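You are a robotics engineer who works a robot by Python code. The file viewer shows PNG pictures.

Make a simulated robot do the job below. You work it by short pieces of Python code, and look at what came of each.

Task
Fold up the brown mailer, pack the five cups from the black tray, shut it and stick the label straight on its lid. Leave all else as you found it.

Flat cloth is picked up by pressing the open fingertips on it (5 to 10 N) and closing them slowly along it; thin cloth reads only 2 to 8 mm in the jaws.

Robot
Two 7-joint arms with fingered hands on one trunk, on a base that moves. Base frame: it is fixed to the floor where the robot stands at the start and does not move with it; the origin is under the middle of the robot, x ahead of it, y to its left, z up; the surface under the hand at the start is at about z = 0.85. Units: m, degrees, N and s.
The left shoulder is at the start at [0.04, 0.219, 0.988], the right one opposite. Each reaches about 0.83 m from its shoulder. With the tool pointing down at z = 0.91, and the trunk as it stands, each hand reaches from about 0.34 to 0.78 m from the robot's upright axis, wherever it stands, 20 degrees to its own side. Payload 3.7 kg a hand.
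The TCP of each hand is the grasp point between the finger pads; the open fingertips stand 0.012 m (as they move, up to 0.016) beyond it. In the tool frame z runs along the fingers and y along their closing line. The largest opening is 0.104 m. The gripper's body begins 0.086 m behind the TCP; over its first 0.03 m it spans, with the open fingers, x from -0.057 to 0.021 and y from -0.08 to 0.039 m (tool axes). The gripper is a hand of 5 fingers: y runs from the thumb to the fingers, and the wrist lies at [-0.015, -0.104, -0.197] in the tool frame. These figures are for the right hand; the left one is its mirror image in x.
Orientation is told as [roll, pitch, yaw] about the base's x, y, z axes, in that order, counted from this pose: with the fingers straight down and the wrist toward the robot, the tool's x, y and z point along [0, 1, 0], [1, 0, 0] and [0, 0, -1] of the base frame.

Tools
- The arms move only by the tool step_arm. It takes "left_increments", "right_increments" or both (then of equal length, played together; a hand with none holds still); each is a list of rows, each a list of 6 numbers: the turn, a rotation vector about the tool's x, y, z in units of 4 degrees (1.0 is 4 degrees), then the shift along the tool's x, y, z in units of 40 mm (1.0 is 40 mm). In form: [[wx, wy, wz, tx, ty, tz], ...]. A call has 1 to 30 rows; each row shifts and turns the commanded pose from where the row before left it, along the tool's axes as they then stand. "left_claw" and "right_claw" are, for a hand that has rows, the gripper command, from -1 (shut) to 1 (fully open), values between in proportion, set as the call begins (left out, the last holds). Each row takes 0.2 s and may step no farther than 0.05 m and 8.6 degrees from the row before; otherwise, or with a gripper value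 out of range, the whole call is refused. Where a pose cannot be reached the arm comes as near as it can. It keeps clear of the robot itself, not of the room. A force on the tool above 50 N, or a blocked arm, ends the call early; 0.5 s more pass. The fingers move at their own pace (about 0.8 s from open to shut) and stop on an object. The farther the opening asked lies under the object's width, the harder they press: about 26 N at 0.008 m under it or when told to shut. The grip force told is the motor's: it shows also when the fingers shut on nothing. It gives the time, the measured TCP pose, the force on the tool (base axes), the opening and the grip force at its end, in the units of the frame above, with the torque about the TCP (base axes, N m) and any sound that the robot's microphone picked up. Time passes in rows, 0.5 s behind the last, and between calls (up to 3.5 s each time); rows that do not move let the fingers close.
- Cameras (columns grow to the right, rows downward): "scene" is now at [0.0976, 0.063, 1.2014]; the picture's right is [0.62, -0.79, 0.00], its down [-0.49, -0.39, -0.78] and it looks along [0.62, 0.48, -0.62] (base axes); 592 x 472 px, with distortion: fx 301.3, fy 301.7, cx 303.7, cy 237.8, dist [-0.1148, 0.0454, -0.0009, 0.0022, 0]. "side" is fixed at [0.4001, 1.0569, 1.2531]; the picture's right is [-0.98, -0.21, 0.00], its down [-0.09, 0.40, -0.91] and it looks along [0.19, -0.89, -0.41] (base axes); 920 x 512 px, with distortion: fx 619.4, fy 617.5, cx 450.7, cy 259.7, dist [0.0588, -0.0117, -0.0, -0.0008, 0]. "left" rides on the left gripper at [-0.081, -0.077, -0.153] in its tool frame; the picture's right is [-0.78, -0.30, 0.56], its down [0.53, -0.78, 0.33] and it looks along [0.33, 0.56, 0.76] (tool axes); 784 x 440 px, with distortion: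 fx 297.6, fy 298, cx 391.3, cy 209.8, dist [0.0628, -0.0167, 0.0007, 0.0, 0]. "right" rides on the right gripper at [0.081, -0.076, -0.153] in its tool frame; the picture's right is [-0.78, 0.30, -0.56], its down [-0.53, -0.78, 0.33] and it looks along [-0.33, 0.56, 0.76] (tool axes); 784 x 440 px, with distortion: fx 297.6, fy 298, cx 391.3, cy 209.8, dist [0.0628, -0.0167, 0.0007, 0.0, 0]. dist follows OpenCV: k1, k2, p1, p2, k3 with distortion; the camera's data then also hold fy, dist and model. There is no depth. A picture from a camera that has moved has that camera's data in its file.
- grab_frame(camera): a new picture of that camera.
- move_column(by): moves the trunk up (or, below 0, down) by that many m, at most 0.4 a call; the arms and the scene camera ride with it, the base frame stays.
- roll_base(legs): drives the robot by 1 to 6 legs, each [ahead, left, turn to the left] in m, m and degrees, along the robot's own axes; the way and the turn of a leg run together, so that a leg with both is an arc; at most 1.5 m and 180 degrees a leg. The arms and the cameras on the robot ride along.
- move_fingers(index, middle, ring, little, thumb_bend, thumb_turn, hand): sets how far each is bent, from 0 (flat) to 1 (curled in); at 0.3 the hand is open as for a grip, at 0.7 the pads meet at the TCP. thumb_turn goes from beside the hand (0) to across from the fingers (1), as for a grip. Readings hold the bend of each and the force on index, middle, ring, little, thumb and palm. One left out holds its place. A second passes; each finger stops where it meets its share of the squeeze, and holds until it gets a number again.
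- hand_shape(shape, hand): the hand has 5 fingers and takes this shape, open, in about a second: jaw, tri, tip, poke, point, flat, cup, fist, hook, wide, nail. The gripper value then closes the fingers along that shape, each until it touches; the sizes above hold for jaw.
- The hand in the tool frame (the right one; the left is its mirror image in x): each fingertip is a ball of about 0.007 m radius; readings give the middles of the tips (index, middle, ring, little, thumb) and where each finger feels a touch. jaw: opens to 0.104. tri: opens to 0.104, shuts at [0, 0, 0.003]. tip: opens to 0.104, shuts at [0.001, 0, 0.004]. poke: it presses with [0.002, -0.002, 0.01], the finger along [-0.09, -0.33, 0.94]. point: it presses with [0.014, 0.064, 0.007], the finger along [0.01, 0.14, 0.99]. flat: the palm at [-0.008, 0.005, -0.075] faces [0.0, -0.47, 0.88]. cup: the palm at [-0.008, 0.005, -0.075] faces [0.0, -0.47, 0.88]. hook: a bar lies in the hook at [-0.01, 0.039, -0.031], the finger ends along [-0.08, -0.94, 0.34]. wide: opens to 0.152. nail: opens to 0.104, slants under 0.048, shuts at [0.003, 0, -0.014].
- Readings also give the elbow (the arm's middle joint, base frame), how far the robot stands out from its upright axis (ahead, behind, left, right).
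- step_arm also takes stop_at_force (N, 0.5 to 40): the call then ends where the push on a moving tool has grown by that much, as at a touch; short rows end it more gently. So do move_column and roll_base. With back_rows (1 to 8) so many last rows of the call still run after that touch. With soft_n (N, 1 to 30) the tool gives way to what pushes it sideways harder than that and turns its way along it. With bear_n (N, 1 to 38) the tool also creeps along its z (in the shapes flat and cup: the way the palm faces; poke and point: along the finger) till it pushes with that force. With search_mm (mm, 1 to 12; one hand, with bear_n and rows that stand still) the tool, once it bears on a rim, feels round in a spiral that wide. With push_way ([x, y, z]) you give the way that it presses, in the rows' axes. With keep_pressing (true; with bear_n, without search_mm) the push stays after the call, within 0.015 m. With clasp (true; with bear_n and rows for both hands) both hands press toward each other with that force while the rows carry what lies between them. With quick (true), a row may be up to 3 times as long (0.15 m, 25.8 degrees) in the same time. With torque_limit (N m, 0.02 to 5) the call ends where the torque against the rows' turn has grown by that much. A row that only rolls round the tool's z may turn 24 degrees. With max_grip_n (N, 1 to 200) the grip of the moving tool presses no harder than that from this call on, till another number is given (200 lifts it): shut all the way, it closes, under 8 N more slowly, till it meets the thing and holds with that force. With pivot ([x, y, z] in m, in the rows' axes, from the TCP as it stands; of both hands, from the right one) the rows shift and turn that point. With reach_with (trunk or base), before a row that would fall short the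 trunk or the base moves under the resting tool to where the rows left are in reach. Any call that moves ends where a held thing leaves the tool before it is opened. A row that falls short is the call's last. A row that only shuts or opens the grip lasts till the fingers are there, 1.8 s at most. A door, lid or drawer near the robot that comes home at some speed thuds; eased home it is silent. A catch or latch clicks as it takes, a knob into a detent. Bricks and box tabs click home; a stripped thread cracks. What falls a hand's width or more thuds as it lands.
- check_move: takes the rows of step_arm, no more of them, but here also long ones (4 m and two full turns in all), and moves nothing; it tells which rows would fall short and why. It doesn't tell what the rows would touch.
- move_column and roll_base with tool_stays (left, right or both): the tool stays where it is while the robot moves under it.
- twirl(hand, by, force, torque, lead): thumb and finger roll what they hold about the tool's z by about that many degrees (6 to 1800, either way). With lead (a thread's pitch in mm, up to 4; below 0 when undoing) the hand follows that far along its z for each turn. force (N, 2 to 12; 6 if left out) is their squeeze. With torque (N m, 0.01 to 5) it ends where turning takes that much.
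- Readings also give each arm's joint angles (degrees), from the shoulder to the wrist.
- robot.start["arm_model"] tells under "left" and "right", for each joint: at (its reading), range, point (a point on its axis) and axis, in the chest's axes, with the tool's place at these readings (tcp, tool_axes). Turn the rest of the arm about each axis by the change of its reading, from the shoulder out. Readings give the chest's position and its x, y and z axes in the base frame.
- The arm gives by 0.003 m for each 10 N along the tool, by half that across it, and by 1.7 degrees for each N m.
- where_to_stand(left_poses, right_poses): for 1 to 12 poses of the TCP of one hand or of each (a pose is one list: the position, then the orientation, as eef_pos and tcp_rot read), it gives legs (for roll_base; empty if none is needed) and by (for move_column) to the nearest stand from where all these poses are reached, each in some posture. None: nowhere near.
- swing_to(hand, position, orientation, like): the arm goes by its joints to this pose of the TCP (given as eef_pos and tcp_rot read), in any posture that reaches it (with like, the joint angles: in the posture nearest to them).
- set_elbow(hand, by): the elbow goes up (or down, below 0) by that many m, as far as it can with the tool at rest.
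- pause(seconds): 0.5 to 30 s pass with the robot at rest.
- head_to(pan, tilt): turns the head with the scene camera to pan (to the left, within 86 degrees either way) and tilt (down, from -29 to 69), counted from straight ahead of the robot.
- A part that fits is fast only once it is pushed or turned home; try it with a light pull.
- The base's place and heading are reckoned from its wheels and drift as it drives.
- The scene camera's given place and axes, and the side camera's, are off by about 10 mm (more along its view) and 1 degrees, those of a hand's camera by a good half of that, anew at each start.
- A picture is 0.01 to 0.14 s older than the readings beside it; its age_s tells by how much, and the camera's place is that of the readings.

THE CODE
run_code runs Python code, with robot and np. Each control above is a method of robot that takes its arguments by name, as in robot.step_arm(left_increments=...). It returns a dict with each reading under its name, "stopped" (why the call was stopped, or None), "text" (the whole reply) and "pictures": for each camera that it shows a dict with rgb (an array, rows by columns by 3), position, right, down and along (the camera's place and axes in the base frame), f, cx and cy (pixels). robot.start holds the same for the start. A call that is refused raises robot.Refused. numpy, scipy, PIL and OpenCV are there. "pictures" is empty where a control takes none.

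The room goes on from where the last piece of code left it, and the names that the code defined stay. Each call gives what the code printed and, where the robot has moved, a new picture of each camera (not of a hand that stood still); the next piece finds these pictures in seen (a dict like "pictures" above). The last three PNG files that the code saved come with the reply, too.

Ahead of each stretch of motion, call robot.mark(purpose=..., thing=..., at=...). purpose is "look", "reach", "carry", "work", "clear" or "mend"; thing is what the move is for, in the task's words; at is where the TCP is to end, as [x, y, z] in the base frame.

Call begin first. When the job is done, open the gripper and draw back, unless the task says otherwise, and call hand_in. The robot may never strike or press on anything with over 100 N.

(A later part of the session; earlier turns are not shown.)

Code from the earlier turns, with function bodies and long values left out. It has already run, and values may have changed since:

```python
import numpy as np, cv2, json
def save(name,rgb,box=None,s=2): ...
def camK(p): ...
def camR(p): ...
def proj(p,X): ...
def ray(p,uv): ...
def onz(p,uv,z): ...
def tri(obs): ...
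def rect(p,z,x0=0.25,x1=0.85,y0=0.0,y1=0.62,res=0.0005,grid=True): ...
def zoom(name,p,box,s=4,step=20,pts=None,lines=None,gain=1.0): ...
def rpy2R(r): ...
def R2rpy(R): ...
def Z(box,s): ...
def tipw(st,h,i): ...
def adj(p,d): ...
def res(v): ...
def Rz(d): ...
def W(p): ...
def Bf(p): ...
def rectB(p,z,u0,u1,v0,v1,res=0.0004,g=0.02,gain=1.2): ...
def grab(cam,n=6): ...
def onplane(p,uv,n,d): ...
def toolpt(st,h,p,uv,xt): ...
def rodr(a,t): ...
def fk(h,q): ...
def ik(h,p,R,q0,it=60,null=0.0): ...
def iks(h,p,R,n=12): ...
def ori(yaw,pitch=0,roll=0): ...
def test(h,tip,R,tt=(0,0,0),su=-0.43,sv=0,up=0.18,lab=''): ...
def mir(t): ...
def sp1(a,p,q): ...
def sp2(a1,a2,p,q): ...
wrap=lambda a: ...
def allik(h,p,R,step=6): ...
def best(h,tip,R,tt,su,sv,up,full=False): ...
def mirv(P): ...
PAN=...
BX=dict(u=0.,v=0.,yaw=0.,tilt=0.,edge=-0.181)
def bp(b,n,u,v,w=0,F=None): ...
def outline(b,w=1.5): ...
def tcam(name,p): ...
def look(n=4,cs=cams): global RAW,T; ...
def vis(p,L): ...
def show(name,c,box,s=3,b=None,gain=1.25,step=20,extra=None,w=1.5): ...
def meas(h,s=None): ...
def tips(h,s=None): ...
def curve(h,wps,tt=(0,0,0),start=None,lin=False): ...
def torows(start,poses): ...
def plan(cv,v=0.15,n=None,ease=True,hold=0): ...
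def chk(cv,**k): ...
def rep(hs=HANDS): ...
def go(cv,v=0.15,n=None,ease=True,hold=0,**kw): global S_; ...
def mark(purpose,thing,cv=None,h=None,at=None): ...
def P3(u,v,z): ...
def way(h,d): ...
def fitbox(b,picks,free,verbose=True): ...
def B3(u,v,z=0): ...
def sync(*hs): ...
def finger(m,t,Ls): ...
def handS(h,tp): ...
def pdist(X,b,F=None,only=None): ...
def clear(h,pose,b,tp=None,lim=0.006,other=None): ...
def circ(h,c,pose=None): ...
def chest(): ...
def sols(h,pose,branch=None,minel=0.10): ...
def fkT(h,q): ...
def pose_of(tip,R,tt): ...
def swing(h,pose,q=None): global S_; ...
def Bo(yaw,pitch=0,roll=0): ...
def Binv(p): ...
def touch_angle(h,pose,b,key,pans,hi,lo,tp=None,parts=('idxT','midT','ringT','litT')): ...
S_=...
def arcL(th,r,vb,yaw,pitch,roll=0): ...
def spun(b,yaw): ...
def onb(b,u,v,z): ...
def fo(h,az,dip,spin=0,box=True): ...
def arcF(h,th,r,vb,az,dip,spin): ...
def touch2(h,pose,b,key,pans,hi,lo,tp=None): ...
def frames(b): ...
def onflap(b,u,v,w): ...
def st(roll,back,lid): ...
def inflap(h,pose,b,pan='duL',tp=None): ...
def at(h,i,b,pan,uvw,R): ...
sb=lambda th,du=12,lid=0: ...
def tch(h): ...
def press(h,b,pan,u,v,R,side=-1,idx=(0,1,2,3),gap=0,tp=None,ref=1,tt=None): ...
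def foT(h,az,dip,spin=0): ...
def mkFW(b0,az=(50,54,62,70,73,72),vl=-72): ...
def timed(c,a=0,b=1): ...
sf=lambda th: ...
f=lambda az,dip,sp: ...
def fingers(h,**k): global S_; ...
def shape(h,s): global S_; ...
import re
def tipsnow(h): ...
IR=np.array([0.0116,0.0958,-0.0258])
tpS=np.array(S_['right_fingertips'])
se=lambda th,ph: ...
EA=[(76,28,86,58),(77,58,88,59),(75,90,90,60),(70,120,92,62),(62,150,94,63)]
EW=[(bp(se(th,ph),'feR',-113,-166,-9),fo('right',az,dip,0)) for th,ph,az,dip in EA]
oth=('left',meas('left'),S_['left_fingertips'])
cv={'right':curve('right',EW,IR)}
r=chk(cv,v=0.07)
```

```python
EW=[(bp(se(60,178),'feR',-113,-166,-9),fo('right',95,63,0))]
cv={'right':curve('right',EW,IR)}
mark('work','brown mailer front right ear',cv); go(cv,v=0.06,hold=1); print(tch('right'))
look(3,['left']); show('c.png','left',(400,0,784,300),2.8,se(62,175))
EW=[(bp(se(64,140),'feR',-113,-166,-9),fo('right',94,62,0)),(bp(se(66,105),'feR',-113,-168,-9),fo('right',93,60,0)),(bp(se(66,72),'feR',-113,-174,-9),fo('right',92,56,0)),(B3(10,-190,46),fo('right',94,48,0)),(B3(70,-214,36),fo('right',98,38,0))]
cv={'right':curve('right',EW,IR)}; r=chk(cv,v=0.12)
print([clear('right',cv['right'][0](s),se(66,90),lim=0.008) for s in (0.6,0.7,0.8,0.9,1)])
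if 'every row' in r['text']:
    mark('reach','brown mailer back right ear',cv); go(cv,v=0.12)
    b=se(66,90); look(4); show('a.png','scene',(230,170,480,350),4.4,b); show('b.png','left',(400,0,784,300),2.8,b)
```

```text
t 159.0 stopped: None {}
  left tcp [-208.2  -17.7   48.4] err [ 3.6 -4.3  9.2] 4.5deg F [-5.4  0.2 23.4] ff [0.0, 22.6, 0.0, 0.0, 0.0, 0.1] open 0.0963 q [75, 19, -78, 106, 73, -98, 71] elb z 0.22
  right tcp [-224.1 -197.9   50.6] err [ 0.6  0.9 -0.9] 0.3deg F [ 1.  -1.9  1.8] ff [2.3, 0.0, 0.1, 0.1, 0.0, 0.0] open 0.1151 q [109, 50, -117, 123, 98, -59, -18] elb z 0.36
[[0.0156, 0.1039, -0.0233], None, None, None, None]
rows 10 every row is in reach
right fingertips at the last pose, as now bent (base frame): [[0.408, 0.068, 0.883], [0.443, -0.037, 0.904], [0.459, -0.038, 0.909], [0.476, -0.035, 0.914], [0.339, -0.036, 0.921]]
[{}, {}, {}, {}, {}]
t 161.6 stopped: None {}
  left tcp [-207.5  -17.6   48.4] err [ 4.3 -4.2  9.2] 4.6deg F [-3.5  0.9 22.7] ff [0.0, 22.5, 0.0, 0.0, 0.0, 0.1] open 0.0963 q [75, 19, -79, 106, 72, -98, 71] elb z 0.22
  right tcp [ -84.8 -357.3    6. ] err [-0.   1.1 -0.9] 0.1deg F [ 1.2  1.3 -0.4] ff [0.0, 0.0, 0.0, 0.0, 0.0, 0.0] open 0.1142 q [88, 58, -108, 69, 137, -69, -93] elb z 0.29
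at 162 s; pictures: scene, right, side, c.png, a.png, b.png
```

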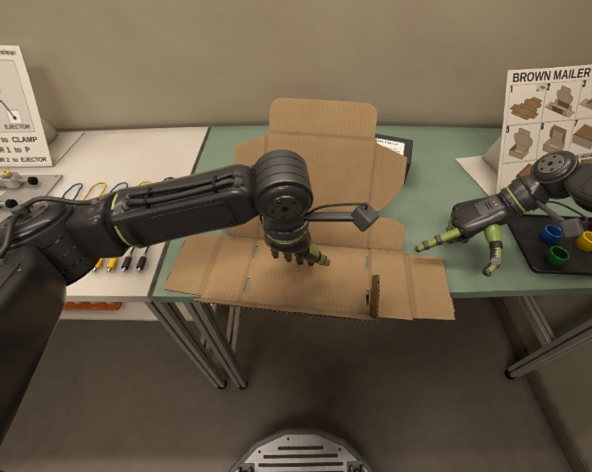

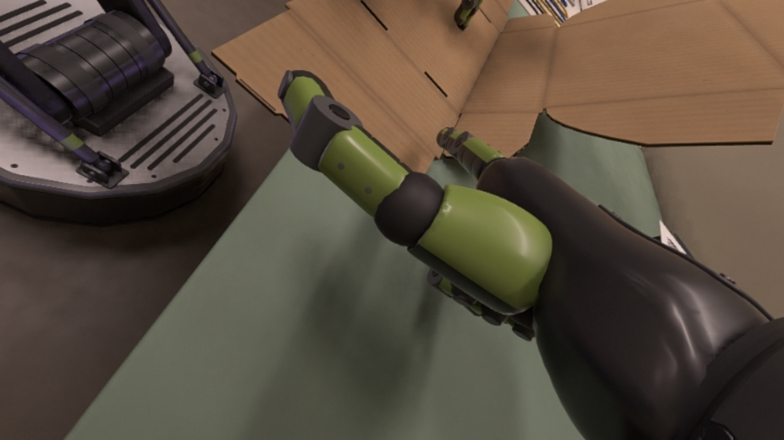

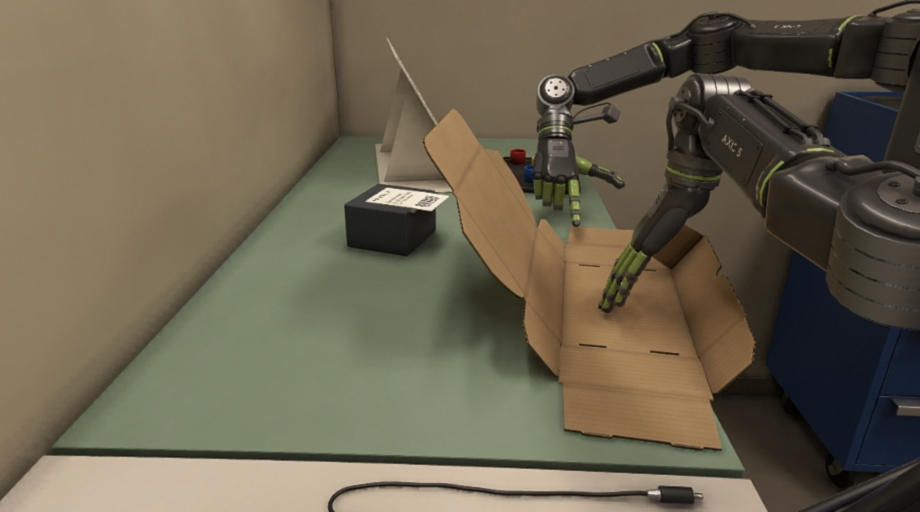

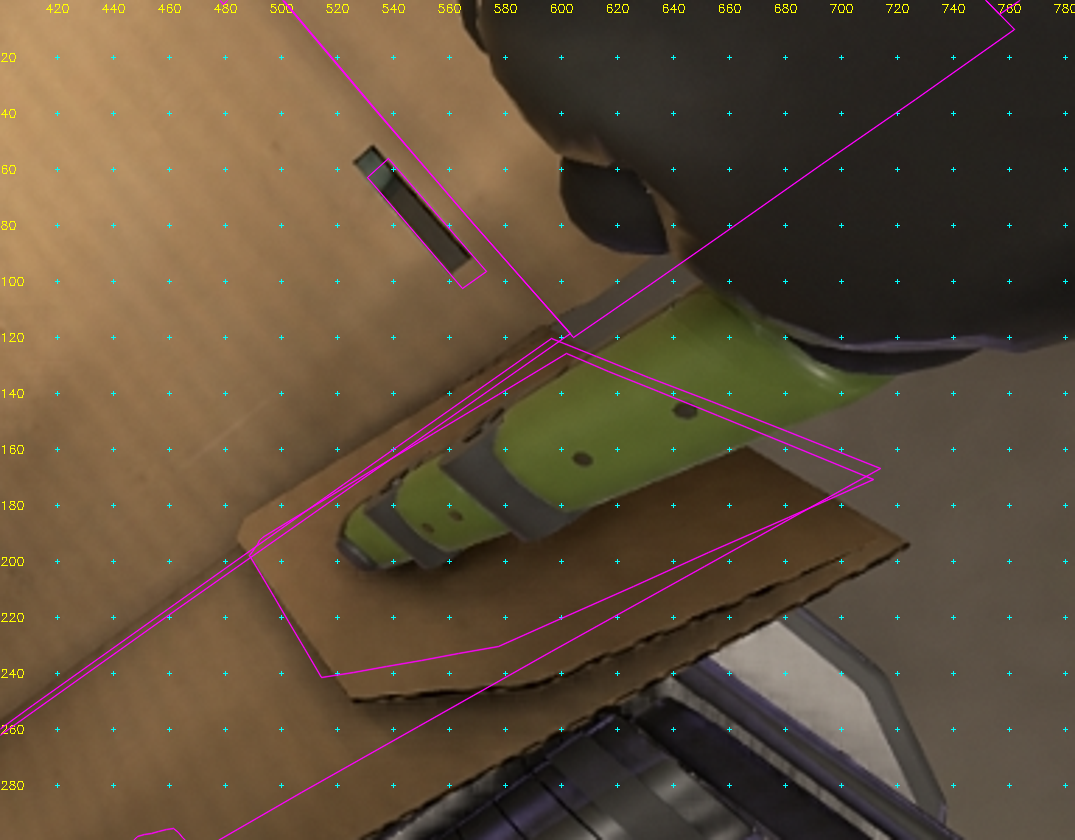

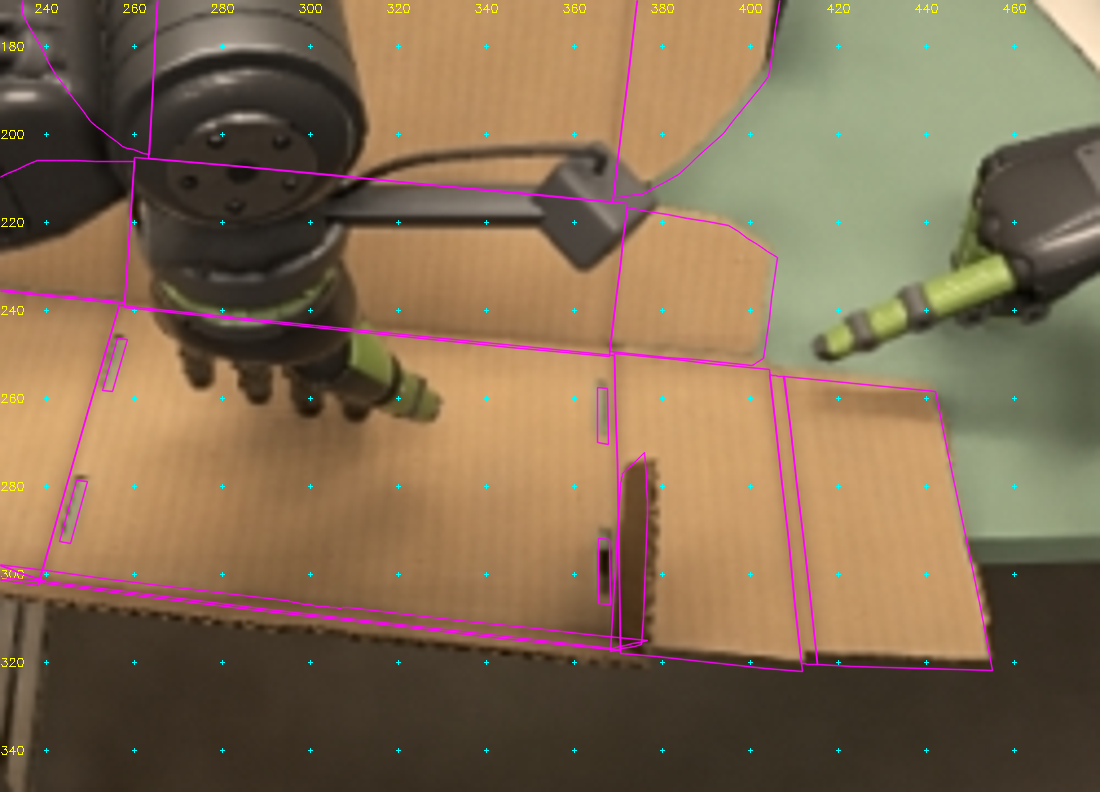

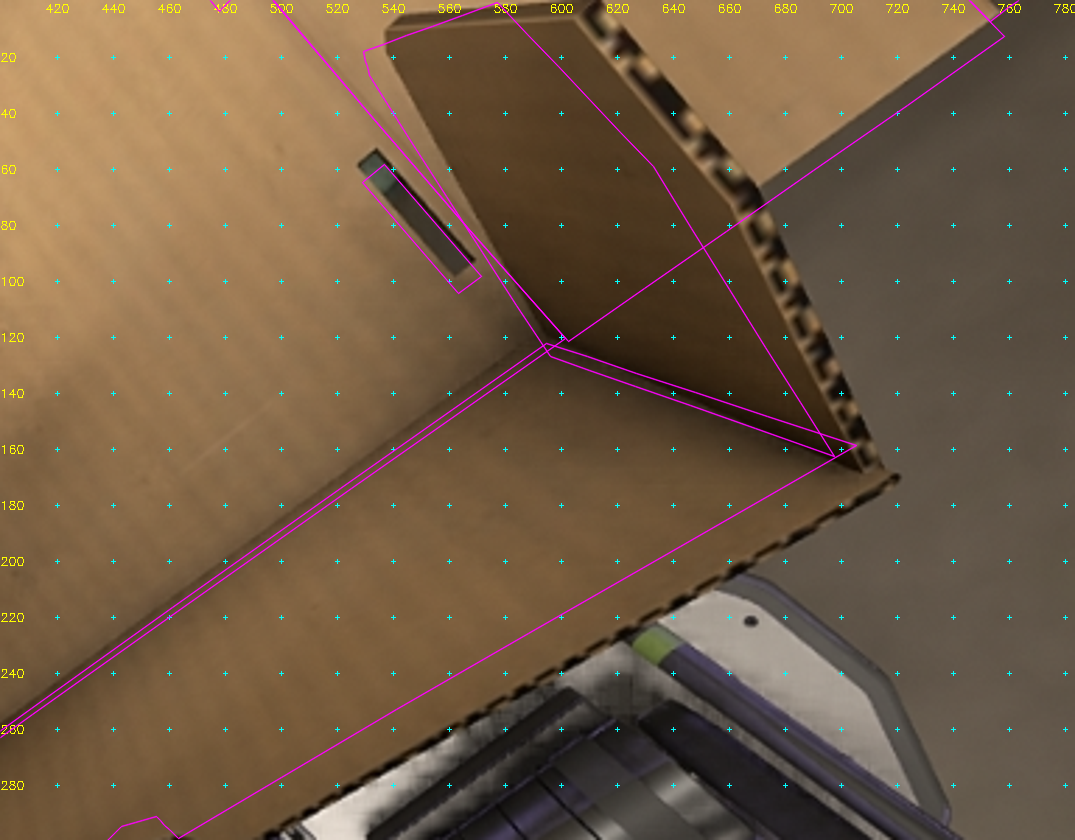

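```python
BX.update(front=59,feR=87)
look(4)
show('a.png','scene',(0,0,592,472),2,BX,step=50)
show('b.png','side',(200,100,800,450),2,BX,step=50)
show('c.png','right',(0,0,784,440),1.5,BX,step=50)
```

```text
at 162 s; pictures: a.png, b.png, c.png
```

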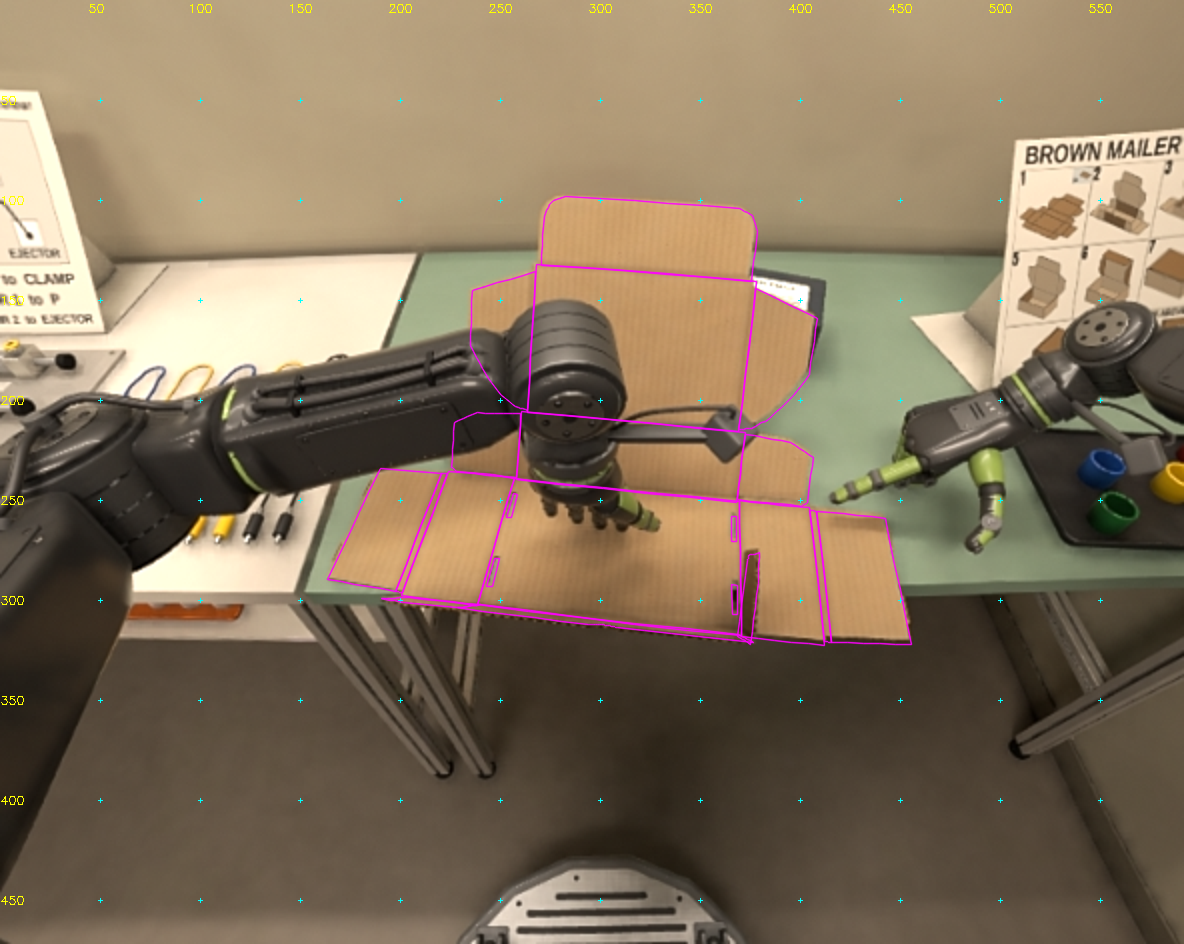

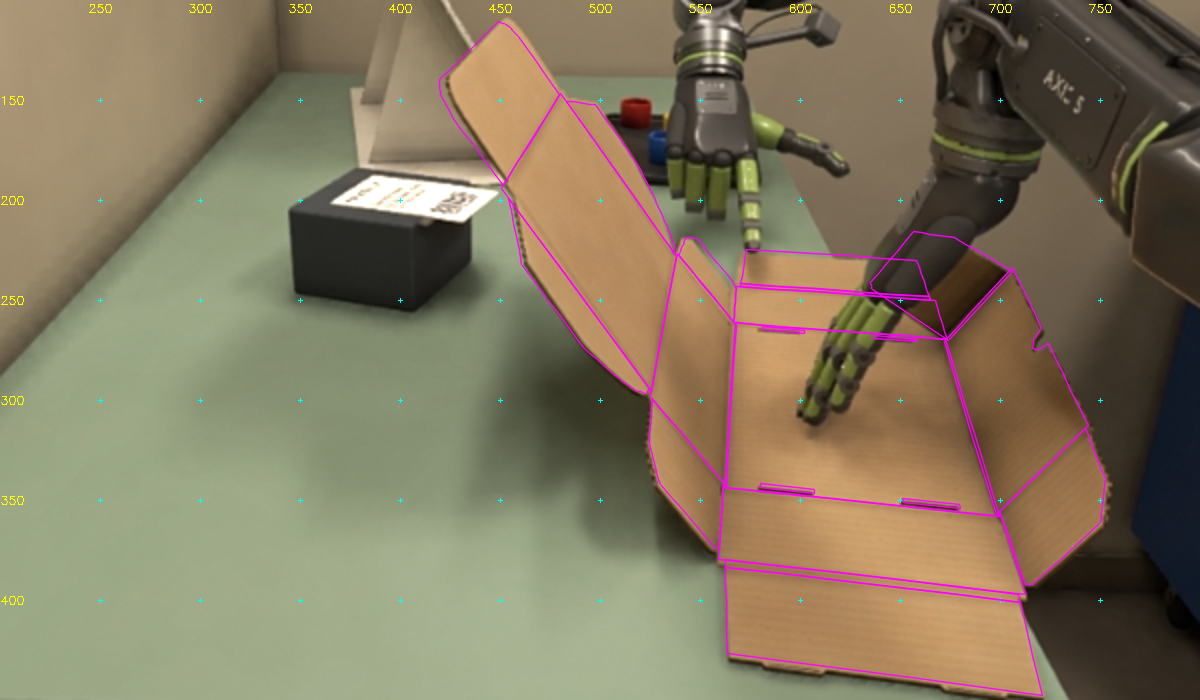

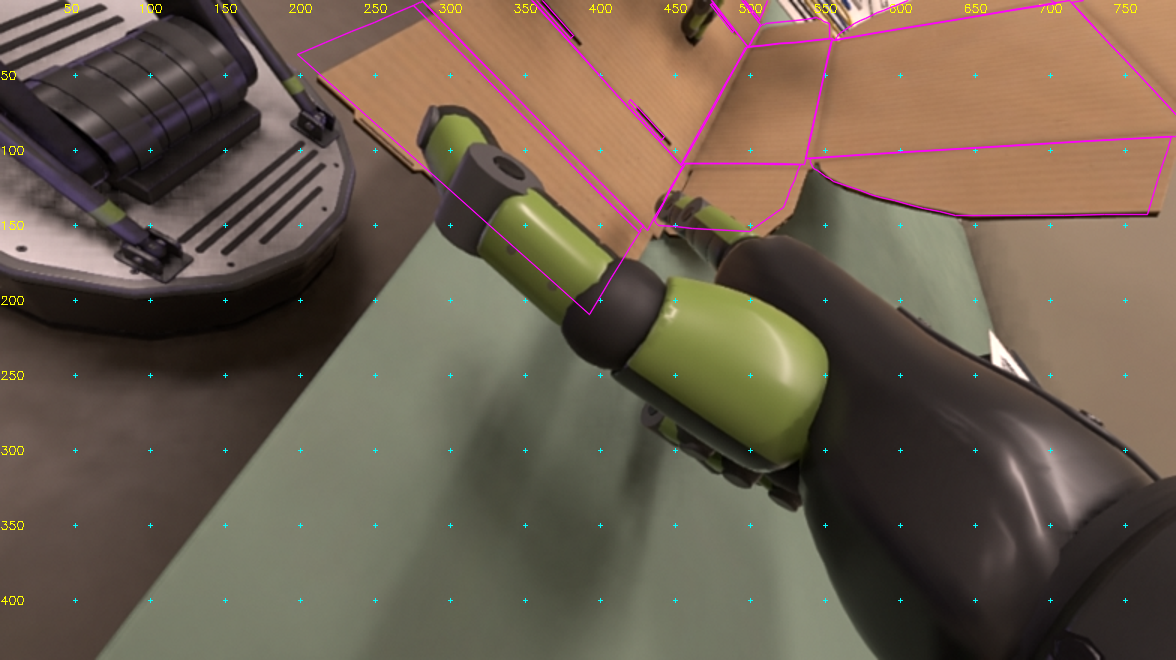

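```python
print(PAN['beR'],PAN['feR'],PAN['duR'])
tpR=tipsnow('right'); tpL=tipsnow('left'); print(np.round(tpR*1e3),np.round(tpL*1e3))
sb=lambda th,ph:dict(BX,back=th,beR=ph)
OL=('left',meas('left'),tpL)
def hl(b,p,pan='beR'):
    R,t=frames(b)[pan]; q=(p-t)@R*1e3; return np.round([abs(q[0])-77,abs(q[1])-118,q[2]]).astype(int).tolist()
for th,ph in [(49,0),(70,10),(74,30),(72,58),(66,90),(58,120),(48,150),(38,178)]:
    b=sb(th,ph); p=bp(b,'beR',77+35,-118-48,-9); print((th,ph),np.round(Binv(p)),[hl(sb(t,ph),p) for t in(49,80)])
    for az,dip,sp in [(98,38,0),(90,45,0),(80,50,0),(70,55,0),(60,60,0),(75,65,0),(50,55,0)]:
        ps=pose_of(p,fo('right',az,dip,sp),IR); s=sols('right',ps,False)
        print('    ',(az,dip,sp),clear('right',ps,b,tpR,other=OL),round(s[0][0]) if s else None)
```

```text
('back', (0, -118), (-1, 0), [(80, -118), (80, -186), (84, -191), (132.3, -191), (145.3, -166), (149, -118)]) ('front', (0, -118), (-1, 0), [(-80, -118), (-80, -186), (-84, -190.5), (-132.4, -190.5), (-145, -165.5), (-148, -118)]) ('lid', (0, -111), (-1, 0), [(153, -111), (156, -124), (167, -140), (188, -158), (215.6, -175), (272, -175), (295, -111)])
[[ 12.  96. -26.]
 [ -8. -13. -49.]
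 [-24. -16. -55.]
 [-41. -16. -60.]
 [ 95.   5. -66.]] [[ -8.  98.  -7.]
 [ 14. 107.   1.]
 [ 37. 100.  -5.]
 [ 58.  78. -19.]
 [-36.  61. -31.]]
(49, 0) [ 107. -166.   22.] [[35, 48, -9], [25, 48, -26]]
     (98, 38, 0) {'idx/beR': -8, 'idxT/beR': -8} 40
     (90, 45, 0) {'idx/beR': -7, 'idxT/beR': -7} 47
     (80, 50, 0) {'idx/beR': -6, 'idxT/beR': -7} 52
     (70, 55, 0) {'idx/beR': -6, 'idxT/beR': -7} 51
     (60, 60, 0) {'idx/beR': -6, 'idxT/beR': -7} 47
     (75, 65, 0) {'idx/beR': -7, 'idxT/beR': -7} 44
     (50, 55, 0) {'idx/beR': -5, 'idxT/beR': -7} 39
(70, 10) [  90. -167.   34.] [[33, 50, 3], [34, 47, -15]]
     (98, 38, 0) {'idx/beR': -5, 'idxT/beR': -4} 41
     (90, 45, 0) {'idx/beR': -8, 'idxT/beR': -6} 48
     (80, 50, 0) {'idx/beR': -9, 'idxT/beR': -7} 51
     (70, 55, 0) {'idx/beR': -7, 'idxT/beR': -7} 48
     (60, 60, 0) {'idx/beR': -7, 'idxT/beR': -7} 43
     (75, 65, 0) {'idx/beR': -8, 'idxT/beR': -7} 43
     (50, 55, 0) {'idx/beR': -8, 'idxT/beR': -8} 35
(74, 30) [  71. -164.   39.] [[25, 55, 2], [37, 46, -12]]
     (98, 38, 0) {'idx/beR': 0, 'idxT/beR': 0} 42
     (90, 45, 0) {'idx/beR': -2, 'idxT/beR': -2} 49
     (80, 50, 0) {'idx/beR': -4, 'idxT/beR': -4} 50
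     (70, 55, 0) {'idx/beR': -7, 'idxT/beR': -5} 43
     (60, 60, 0) {'idx/beR': -9, 'idxT/beR': -5} 38
     (75, 65, 0) {'idx/beR': -8, 'idxT/beR': -5} 43
     (50, 55, 0) {'idx/beR': -10, 'idxT/beR': -6} 30
(72, 58) [  54. -151.   45.] [[18, 57, -3], [40, 44, -12]]
     (98, 38, 0) {'idx/beR': 3, 'idxT/beR': 0} 44
     (90, 45, 0) {'idx/beR': 1, 'idxT/beR': 0} 51
     (80, 50, 0) {'idx/beR': -1, 'idxT/beR': -1} 45
     (70, 55, 0) {'idx/beR': -2, 'idxT/beR': -2} 38
     (60, 60, 0) {'idx/beR': -4, 'idxT/beR': -4} 33
     (75, 65, 0) {'idx/beR': -4, 'idxT/beR': -4} 43
     (50, 55, 0) {'idx/beR': -4, 'idxT/beR': -3} 26
(66, 90) [  48. -127.   53.] [[19, 56, -9], [46, 38, -9]]
     (98, 38, 0) {'idxT/beR': 0} 45
     (90, 45, 0) {'idx/beR': 5, 'idxT/beR': 0} 51
     (80, 50, 0) {'idx/beR': 3, 'idxT/beR': 0} 42
     (70, 55, 0) {'idx/beR': 1, 'idxT/beR': 0} 36
     (60, 60, 0) {'idx/beR': 0, 'idxT/beR': 0} 32
     (75, 65, 0) {'idx/beR': -1, 'idxT/beR': -1} 41
     (50, 55, 0) {'idx/beR': 1, 'idxT/beR': 0} 24
(58, 120) [  57. -102.   55.] [[27, 52, -11], [50, 34, -1]]
     (98, 38, 0) {'idxT/beR': 0, 'lit/duR': 3, 'palm/duR': 4} 46
     (90, 45, 0) {'idxT/beR': 0} 52
     (80, 50, 0) {'idxT/beR': 0} 44
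     (70, 55, 0) {'idxT/beR': 0} 38
     (60, 60, 0) {'idx/beR': 5, 'idxT/beR': 0} 34
     (75, 65, 0) {'idx/beR': 3, 'idxT/beR': 0} 43
     (50, 55, 0) {'idxT/beR': 0} 26
(48, 150) [ 77. -81.  48.] [[36, 48, -8], [47, 36, 11]]
     (98, 38, 0) {'idxT/beR': 0, 'ring/duR': 4, 'lit/duR': -8, 'palm/duR': 1} 46
     (90, 45, 0) {'idxT/beR': 0, 'lit/duR': 4} 53
     (80, 50, 0) {'idxT/beR': 0} 49
     (70, 55, 0) {'idxT/beR': 0} 43
     (60, 60, 0) {'idxT/beR': 0} 40
     (75, 65, 0) {'idxT/beR': 0} 44
     (50, 55, 0) {'idxT/beR': 0} 32
(38, 178) [ 98. -70.  31.] [[36, 48, -2], [33, 47, 17]]
     (98, 38, 0) {'idxT/back': 2, 'idxT/beR': 0, 'mid/duR': 5, 'ring/duR': -9, 'lit/duR': -9, 'palm/duR': -5} 45
     (90, 45, 0) {'idxT/back': 2, 'idxT/beR': 0, 'ring/duR': 2, 'lit/duR': -7} 53
     (80, 50, 0) {'idxT/back': 2, 'idxT/beR': 0} 54
     (70, 55, 0) {'idxT/back': 2, 'idxT/beR': 0} 50
     (60, 60, 0) {'idxT/back': 2, 'idxT/beR': 0} 46
     (75, 65, 0) {'idxT/back': 2, 'idxT/beR': 0} 45
     (50, 55, 0) {'idxT/back': 2, 'idxT/beR': 0} 37
at 162 s; pictures: scene, side
```

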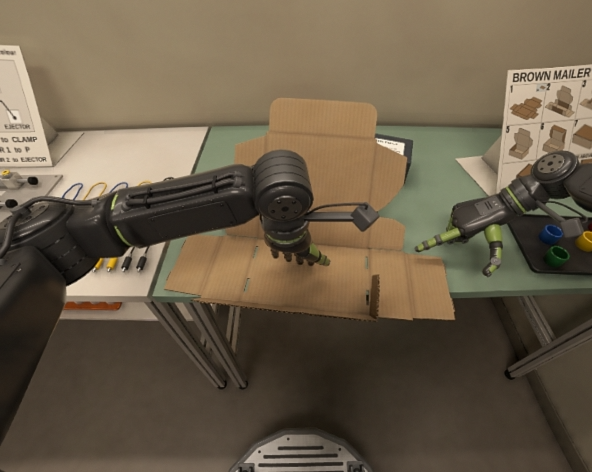

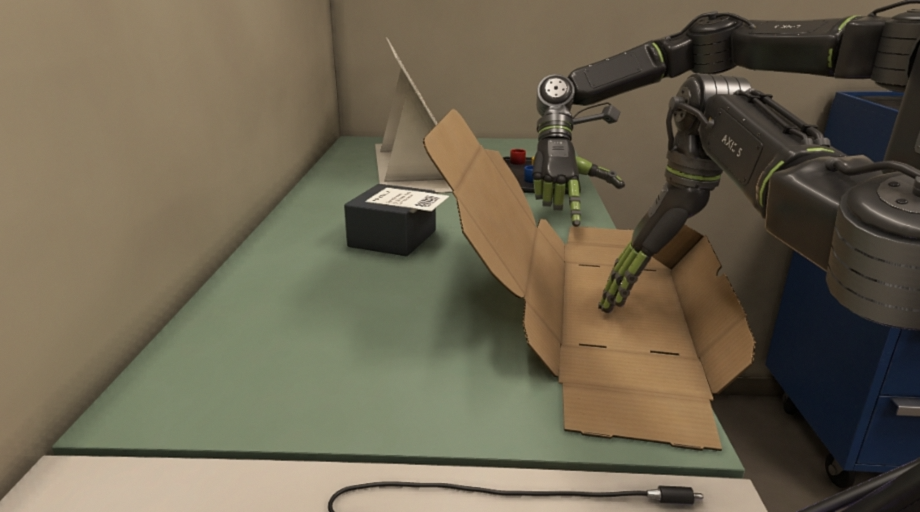

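```python
Ra=fo('right',100,36,0)
ent=[(B3(112,-214,33),Ra),(B3(130,-200,30),Ra),(B3(130,-172,27),Ra)]
c1=curve('right',ent,IR)
for t in np.linspace(0,1,11): print(round(t,1),np.round(Binv(c1[0](t)[0]+c1[0](t)[1]@IR)),clear('right',c1[0](t),BX,tpR,other=OL))
arc=[(B3(95,-169,32),fo('right',98,37)),(B3(71,-164,39),fo('right',95,40)),(B3(53,-150,45),fo('right',90,44)),(B3(46,-127,50),fo('right',83,48)),(B3(54,-102,52),fo('right',76,52)),(B3(75,-81,47),fo('right',70,55)),(B3(94,-71,35),fo('right',66,56))]
c2=curve('right',arc,IR,start=c1[0](1))
for t in np.linspace(0,1,15):
    ps=c2[0](t); p=ps[0]+ps[1]@IR; o=[]
    for th in (40,50,65,80):
        r=touch2('right',ps,dict(BX,back=th),'beR',['beR'],181,-20,tpR)
        if r: o.append((th,r[0],r[1],abs(r[3][0])-77,abs(r[3][1])-118,{k:v for k,v in clear('right',ps,dict(BX,back=th,beR=min(r[0]+3,180)),tpR,other=OL).items() if 'beR' not in k}))
    print(round(t,2),np.round(Binv(p)),o)
```

```text
0.0 [  70. -214.   36.] {}
0.1 [  80. -216.   36.] {}
0.2 [  90. -216.   35.] {}
0.3 [  99. -216.   34.] {}
0.4 [ 108. -215.   33.] {}
0.5 [ 116. -213.   33.] {}
0.6 [ 125. -207.   31.] {}
0.7 [ 130. -200.   30.] {}
0.8 [ 131. -192.   29.] {}
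0.9 [ 131. -183.   28.] {}
1.0 [ 130. -172.   27.] {'idx/beR': 5, 'idxT/beR': 5}
0.0 [ 130. -172.   27.] [(40, 4.0, 'idx', 68, 62, {}), (50, -6.0, 'idx', 67, 63, {})]
0.07 [ 116. -171.   28.] [(40, 16.0, 'idx', 58, 61, {}), (50, 7.0, 'idx', 59, 60, {}), (65, -7.0, 'idx', 65, 71, {}), (80, -18.0, 'idx', 59, 76, {})]
0.14 [ 101. -170.   31.] [(40, 28.0, 'idx', 55, 72, {}), (50, 20.0, 'idx', 59, 70, {}), (65, 7.0, 'idx', 61, 68, {}), (80, -6.0, 'idx', 59, 70, {})]
0.21 [  87. -168.   34.] [(40, 36.0, 'idx', 47, 75, {}), (50, 31.0, 'idx', 52, 71, {}), (65, 20.0, 'idx', 58, 67, {}), (80, 7.0, 'idx', 50, 57, {})]
0.29 [  74. -165.   38.] [(40, 46.0, 'idx', 32, 68, {}), (50, 42.0, 'idx', 39, 65, {}), (65, 34.0, 'idx', 47, 59, {}), (80, 23.0, 'idxT', 36, 47, {})]
0.36 [  61. -159.   42.] [(40, 56.0, 'idx', 25, 71, {}), (50, 54.0, 'idx', 34, 67, {}), (65, 48.0, 'idx', 45, 60, {}), (80, 40.0, 'idxT', 37, 46, {})]
0.43 [  53. -149.   45.] [(40, 67.0, 'idx', 20, 72, {}), (50, 65.0, 'idx', 31, 68, {}), (65, 62.0, 'idxT', 29, 51, {}), (80, 57.0, 'idxT', 39, 44, {})]
0.5 [  49. -139.   48.] [(40, 77.0, 'idxT', 8, 58, {}), (50, 77.0, 'idxT', 17, 56, {}), (65, 75.0, 'idxT', 30, 50, {}), (80, 72.0, 'idxT', 41, 41, {})]
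0.57 [  46. -128.   50.] [(40, 89.0, 'idxT', 7, 58, {}), (50, 89.0, 'idxT', 17, 56, {}), (65, 89.0, 'idxT', 31, 49, {}), (80, 89.0, 'idxT', 43, 40, {})]
0.64 [  47. -116.   51.] [(40, 100.0, 'idxT', 9, 57, {}), (50, 101.0, 'idxT', 19, 55, {}), (65, 103.0, 'idxT', 33, 48, {}), (80, 106.0, 'idxT', 44, 38, {})]
0.71 [  53. -104.   52.] [(40, 113.0, 'idxT', 14, 56, {}), (50, 114.0, 'idxT', 23, 53, {}), (65, 118.0, 'idxT', 36, 45, {}), (80, 126.0, 'idxT', 46, 35, {'ring/duR': 4, 'palm/duR': -1, 'lit/duR': 0})]
0.79 [ 61. -93.  51.] [(40, 126.0, 'idxT', 19, 54, {}), (50, 128.0, 'idxT', 27, 51, {}), (65, 135.0, 'idxT', 38, 43, {}), (80, 148.0, 'idxT', 46, 35, {'ring/duR': -1, 'palm/duR': -11, 'lit/duR': -7})]
0.86 [ 72. -83.  48.] [(40, 141.0, 'idxT', 26, 52, {}), (50, 145.0, 'idxT', 32, 48, {}), (65, 156.0, 'idxT', 40, 42, {}), (80, 171.0, 'idxT', 45, 37, {'idxT/back': 5, 'ring/duR': -10, 'palm/duR': -14, 'lit/duR': 0})]
0.93 [ 83. -76.  43.] [(40, 155.0, 'idxT', 31, 50, {}), (50, 161.0, 'idxT', 35, 47, {}), (65, 174.0, 'idxT', 40, 43, {'idxT/back': 4, 'lit/duR': -2, 'palm/duR': 1}), (80, 181.0, 'idxT', 42, 42, {'idx/back': -3, 'idxT/back': -7, 'idx/lid': 1, 'mid/lid': 5, 'mid/duR': -2, 'palm/duR': -15, 'ring/duR': -6, 'flange/duR': 2})]
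1.0 [ 94. -71.  35.] [(40, 172.0, 'idxT', 34, 49, {}), (50, 179.0, 'idxT', 36, 47, {'idxT/back': 0}), (65, 181.0, 'idxT', 38, 47, {'idx/back': -2, 'idxT/back': -8, 'ring/duR': -1, 'palm/duR': -10, 'lit/duR': -11}), (80, 181.0, 'idx', 65, 40, {'idx/back': -8, 'idxT/back': -3, 'mid/back': 4, 'idx/lid': -8, 'mid/lid': -3, 'palm/lid': -1, 'idx/duR': 4, 'mid/duR': -11, 'palm/duR': -16, 'ring/duR': 4, 'flange/duR': -8})]
at 162 s; pictures: none, as the robot has not moved
```

```python
ent=[(B3(110,-213,33),Ra),(B3(128,-199,30),Ra),(B3(127,-174,27),Ra)]
cv={'right':curve('right',ent,IR)}; mark('reach','back-right ear of the brown mailer',cv); go(cv,v=0.12)
cv={'right':curve('right',arc[:4],IR)}; mark('work','back-right ear of the brown mailer',cv); go(cv,v=0.08)
print(tch('right'))
look(2)
show('a.png','side',(400,100,800,400),3,None,step=50)
```

```text
t 162.8 stopped: None {}
  left tcp [-207.4  -17.8   48.4] err [ 4.4 -4.4  9.2] 4.6deg F [-3.4  0.3 23.5] ff [0.0, 23.1, 0.1, 0.0, 0.1, 0.0] open 0.0963 q [75, 19, -79, 106, 72, -98, 71] elb z 0.22
  right tcp [ -19.  -323.4   -6.9] err [ 0.6  1.5 -1.5] 0.0deg F [-0.2  0.3  0.5] ff [0.0, 0.1, 0.1, 0.1, 0.1, 0.0] open 0.1142 q [82, 41, -102, 44, 140, -77, -100] elb z 0.26
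t 164.9 stopped: None {}
  left tcp [-207.8  -17.6   48.3] err [ 4.  -4.2  9.1] 4.5deg F [-3.5  0.1 23. ] ff [0.1, 22.8, 0.0, 0.0, 0.0, 0.1] open 0.0963 q [75, 19, -79, 106, 73, -98, 71] elb z 0.23
  right tcp [-122.1 -272.6   37.9] err [ 0.5 -0.3  0.1] 0.4deg F [ 0.8 -0.5  0.7] ff [0.9, 0.0, 0.0, 0.1, 0.0, 0.1] open 0.1143 q [100, 60, -113, 100, 113, -53, -46] elb z 0.32
[[0.0166, 0.1028, -0.0238], None, None, None, None]
at 165 s; pictures: scene, right, side, a.png
```

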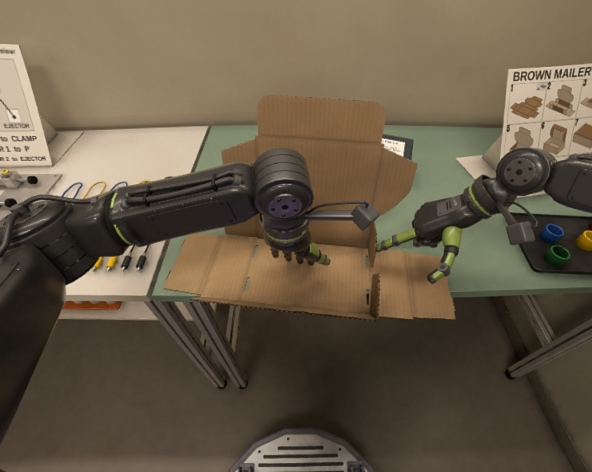

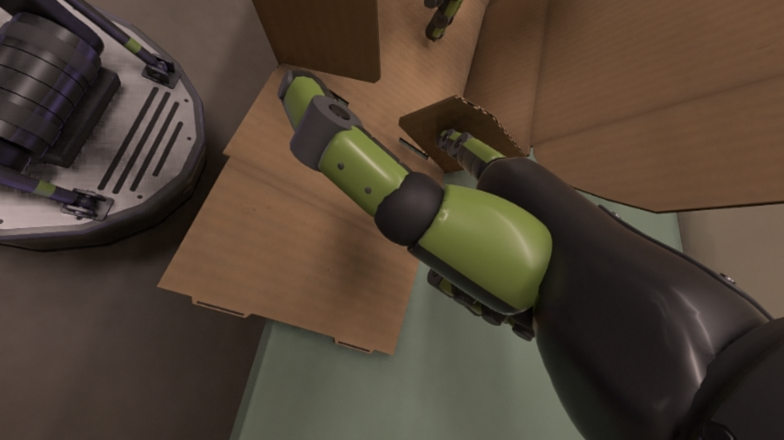

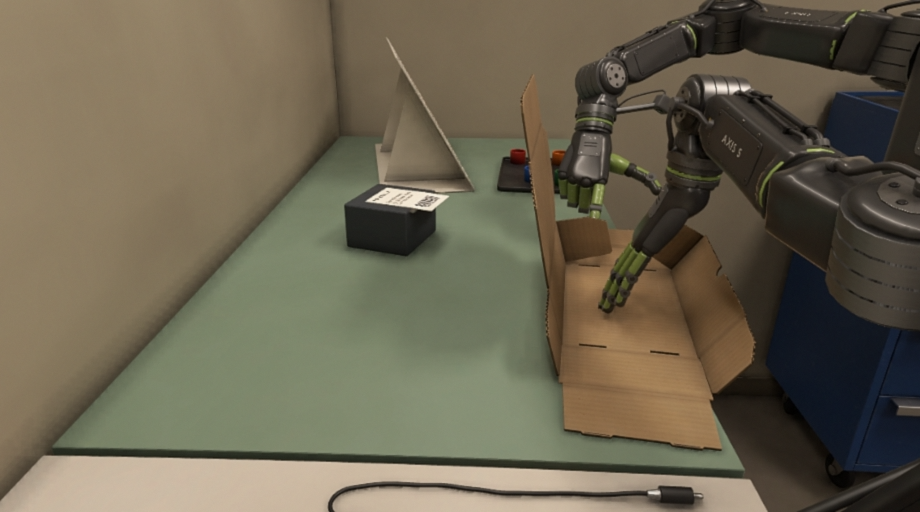

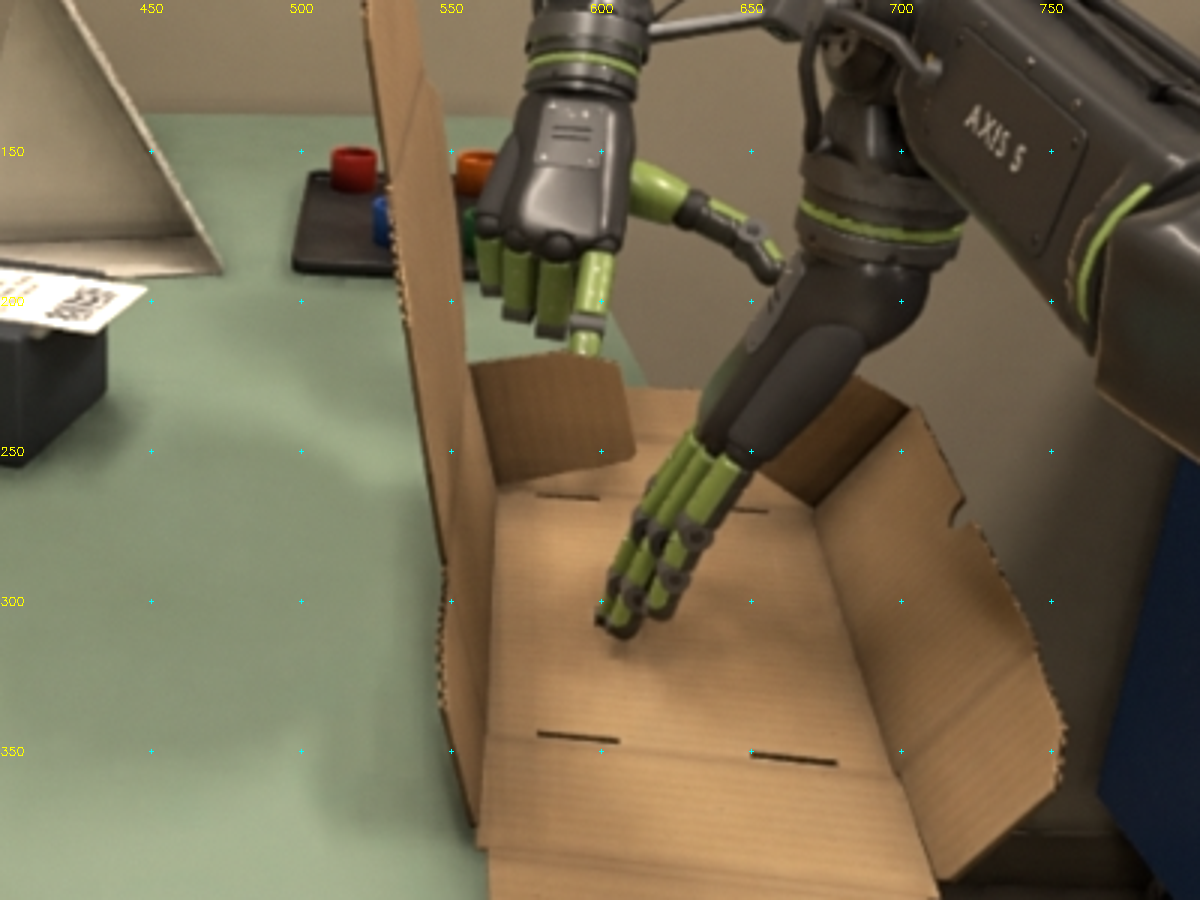

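```python
arc2=[(B3(52,-103,50),fo('right',72,51)),(B3(73,-81,46),fo('right',63,54)),(B3(93,-71,35),fo('right',62,56))]
cv={'right':curve('right',arc2,IR)}; mark('work','back-right ear of the brown mailer',cv); go(cv,v=0.08,stop_at_force=8) if False else go(cv,v=0.08)
print(tch('right'))
look(2)
show('a.png','side',(400,100,800,400),3,sb(45,175),step=50)
```

```text
t 166.8 stopped: None {}
  left tcp [-207.8  -17.7   48.4] err [ 4.  -4.3  9.2] 4.5deg F [-3.3  0.  22.8] ff [0.0, 22.0, 0.0, 0.0, 0.1, 0.0] open 0.0963 q [75, 19, -79, 106, 73, -98, 71] elb z 0.23
  right tcp [-104.7 -212.2   38.4] err [-1.6  0.1  1.8] 0.5deg F [-0.4 -0.7  0.9] ff [0.6, 0.0, 0.1, 0.1, 0.1, 0.0] open 0.1141 q [106, 46, -120, 102, 100, -49, -4] elb z 0.35
[[0.0088, 0.1049, -0.0237], None, None, None, None]
at 167 s; pictures: scene, right, side, a.png
```

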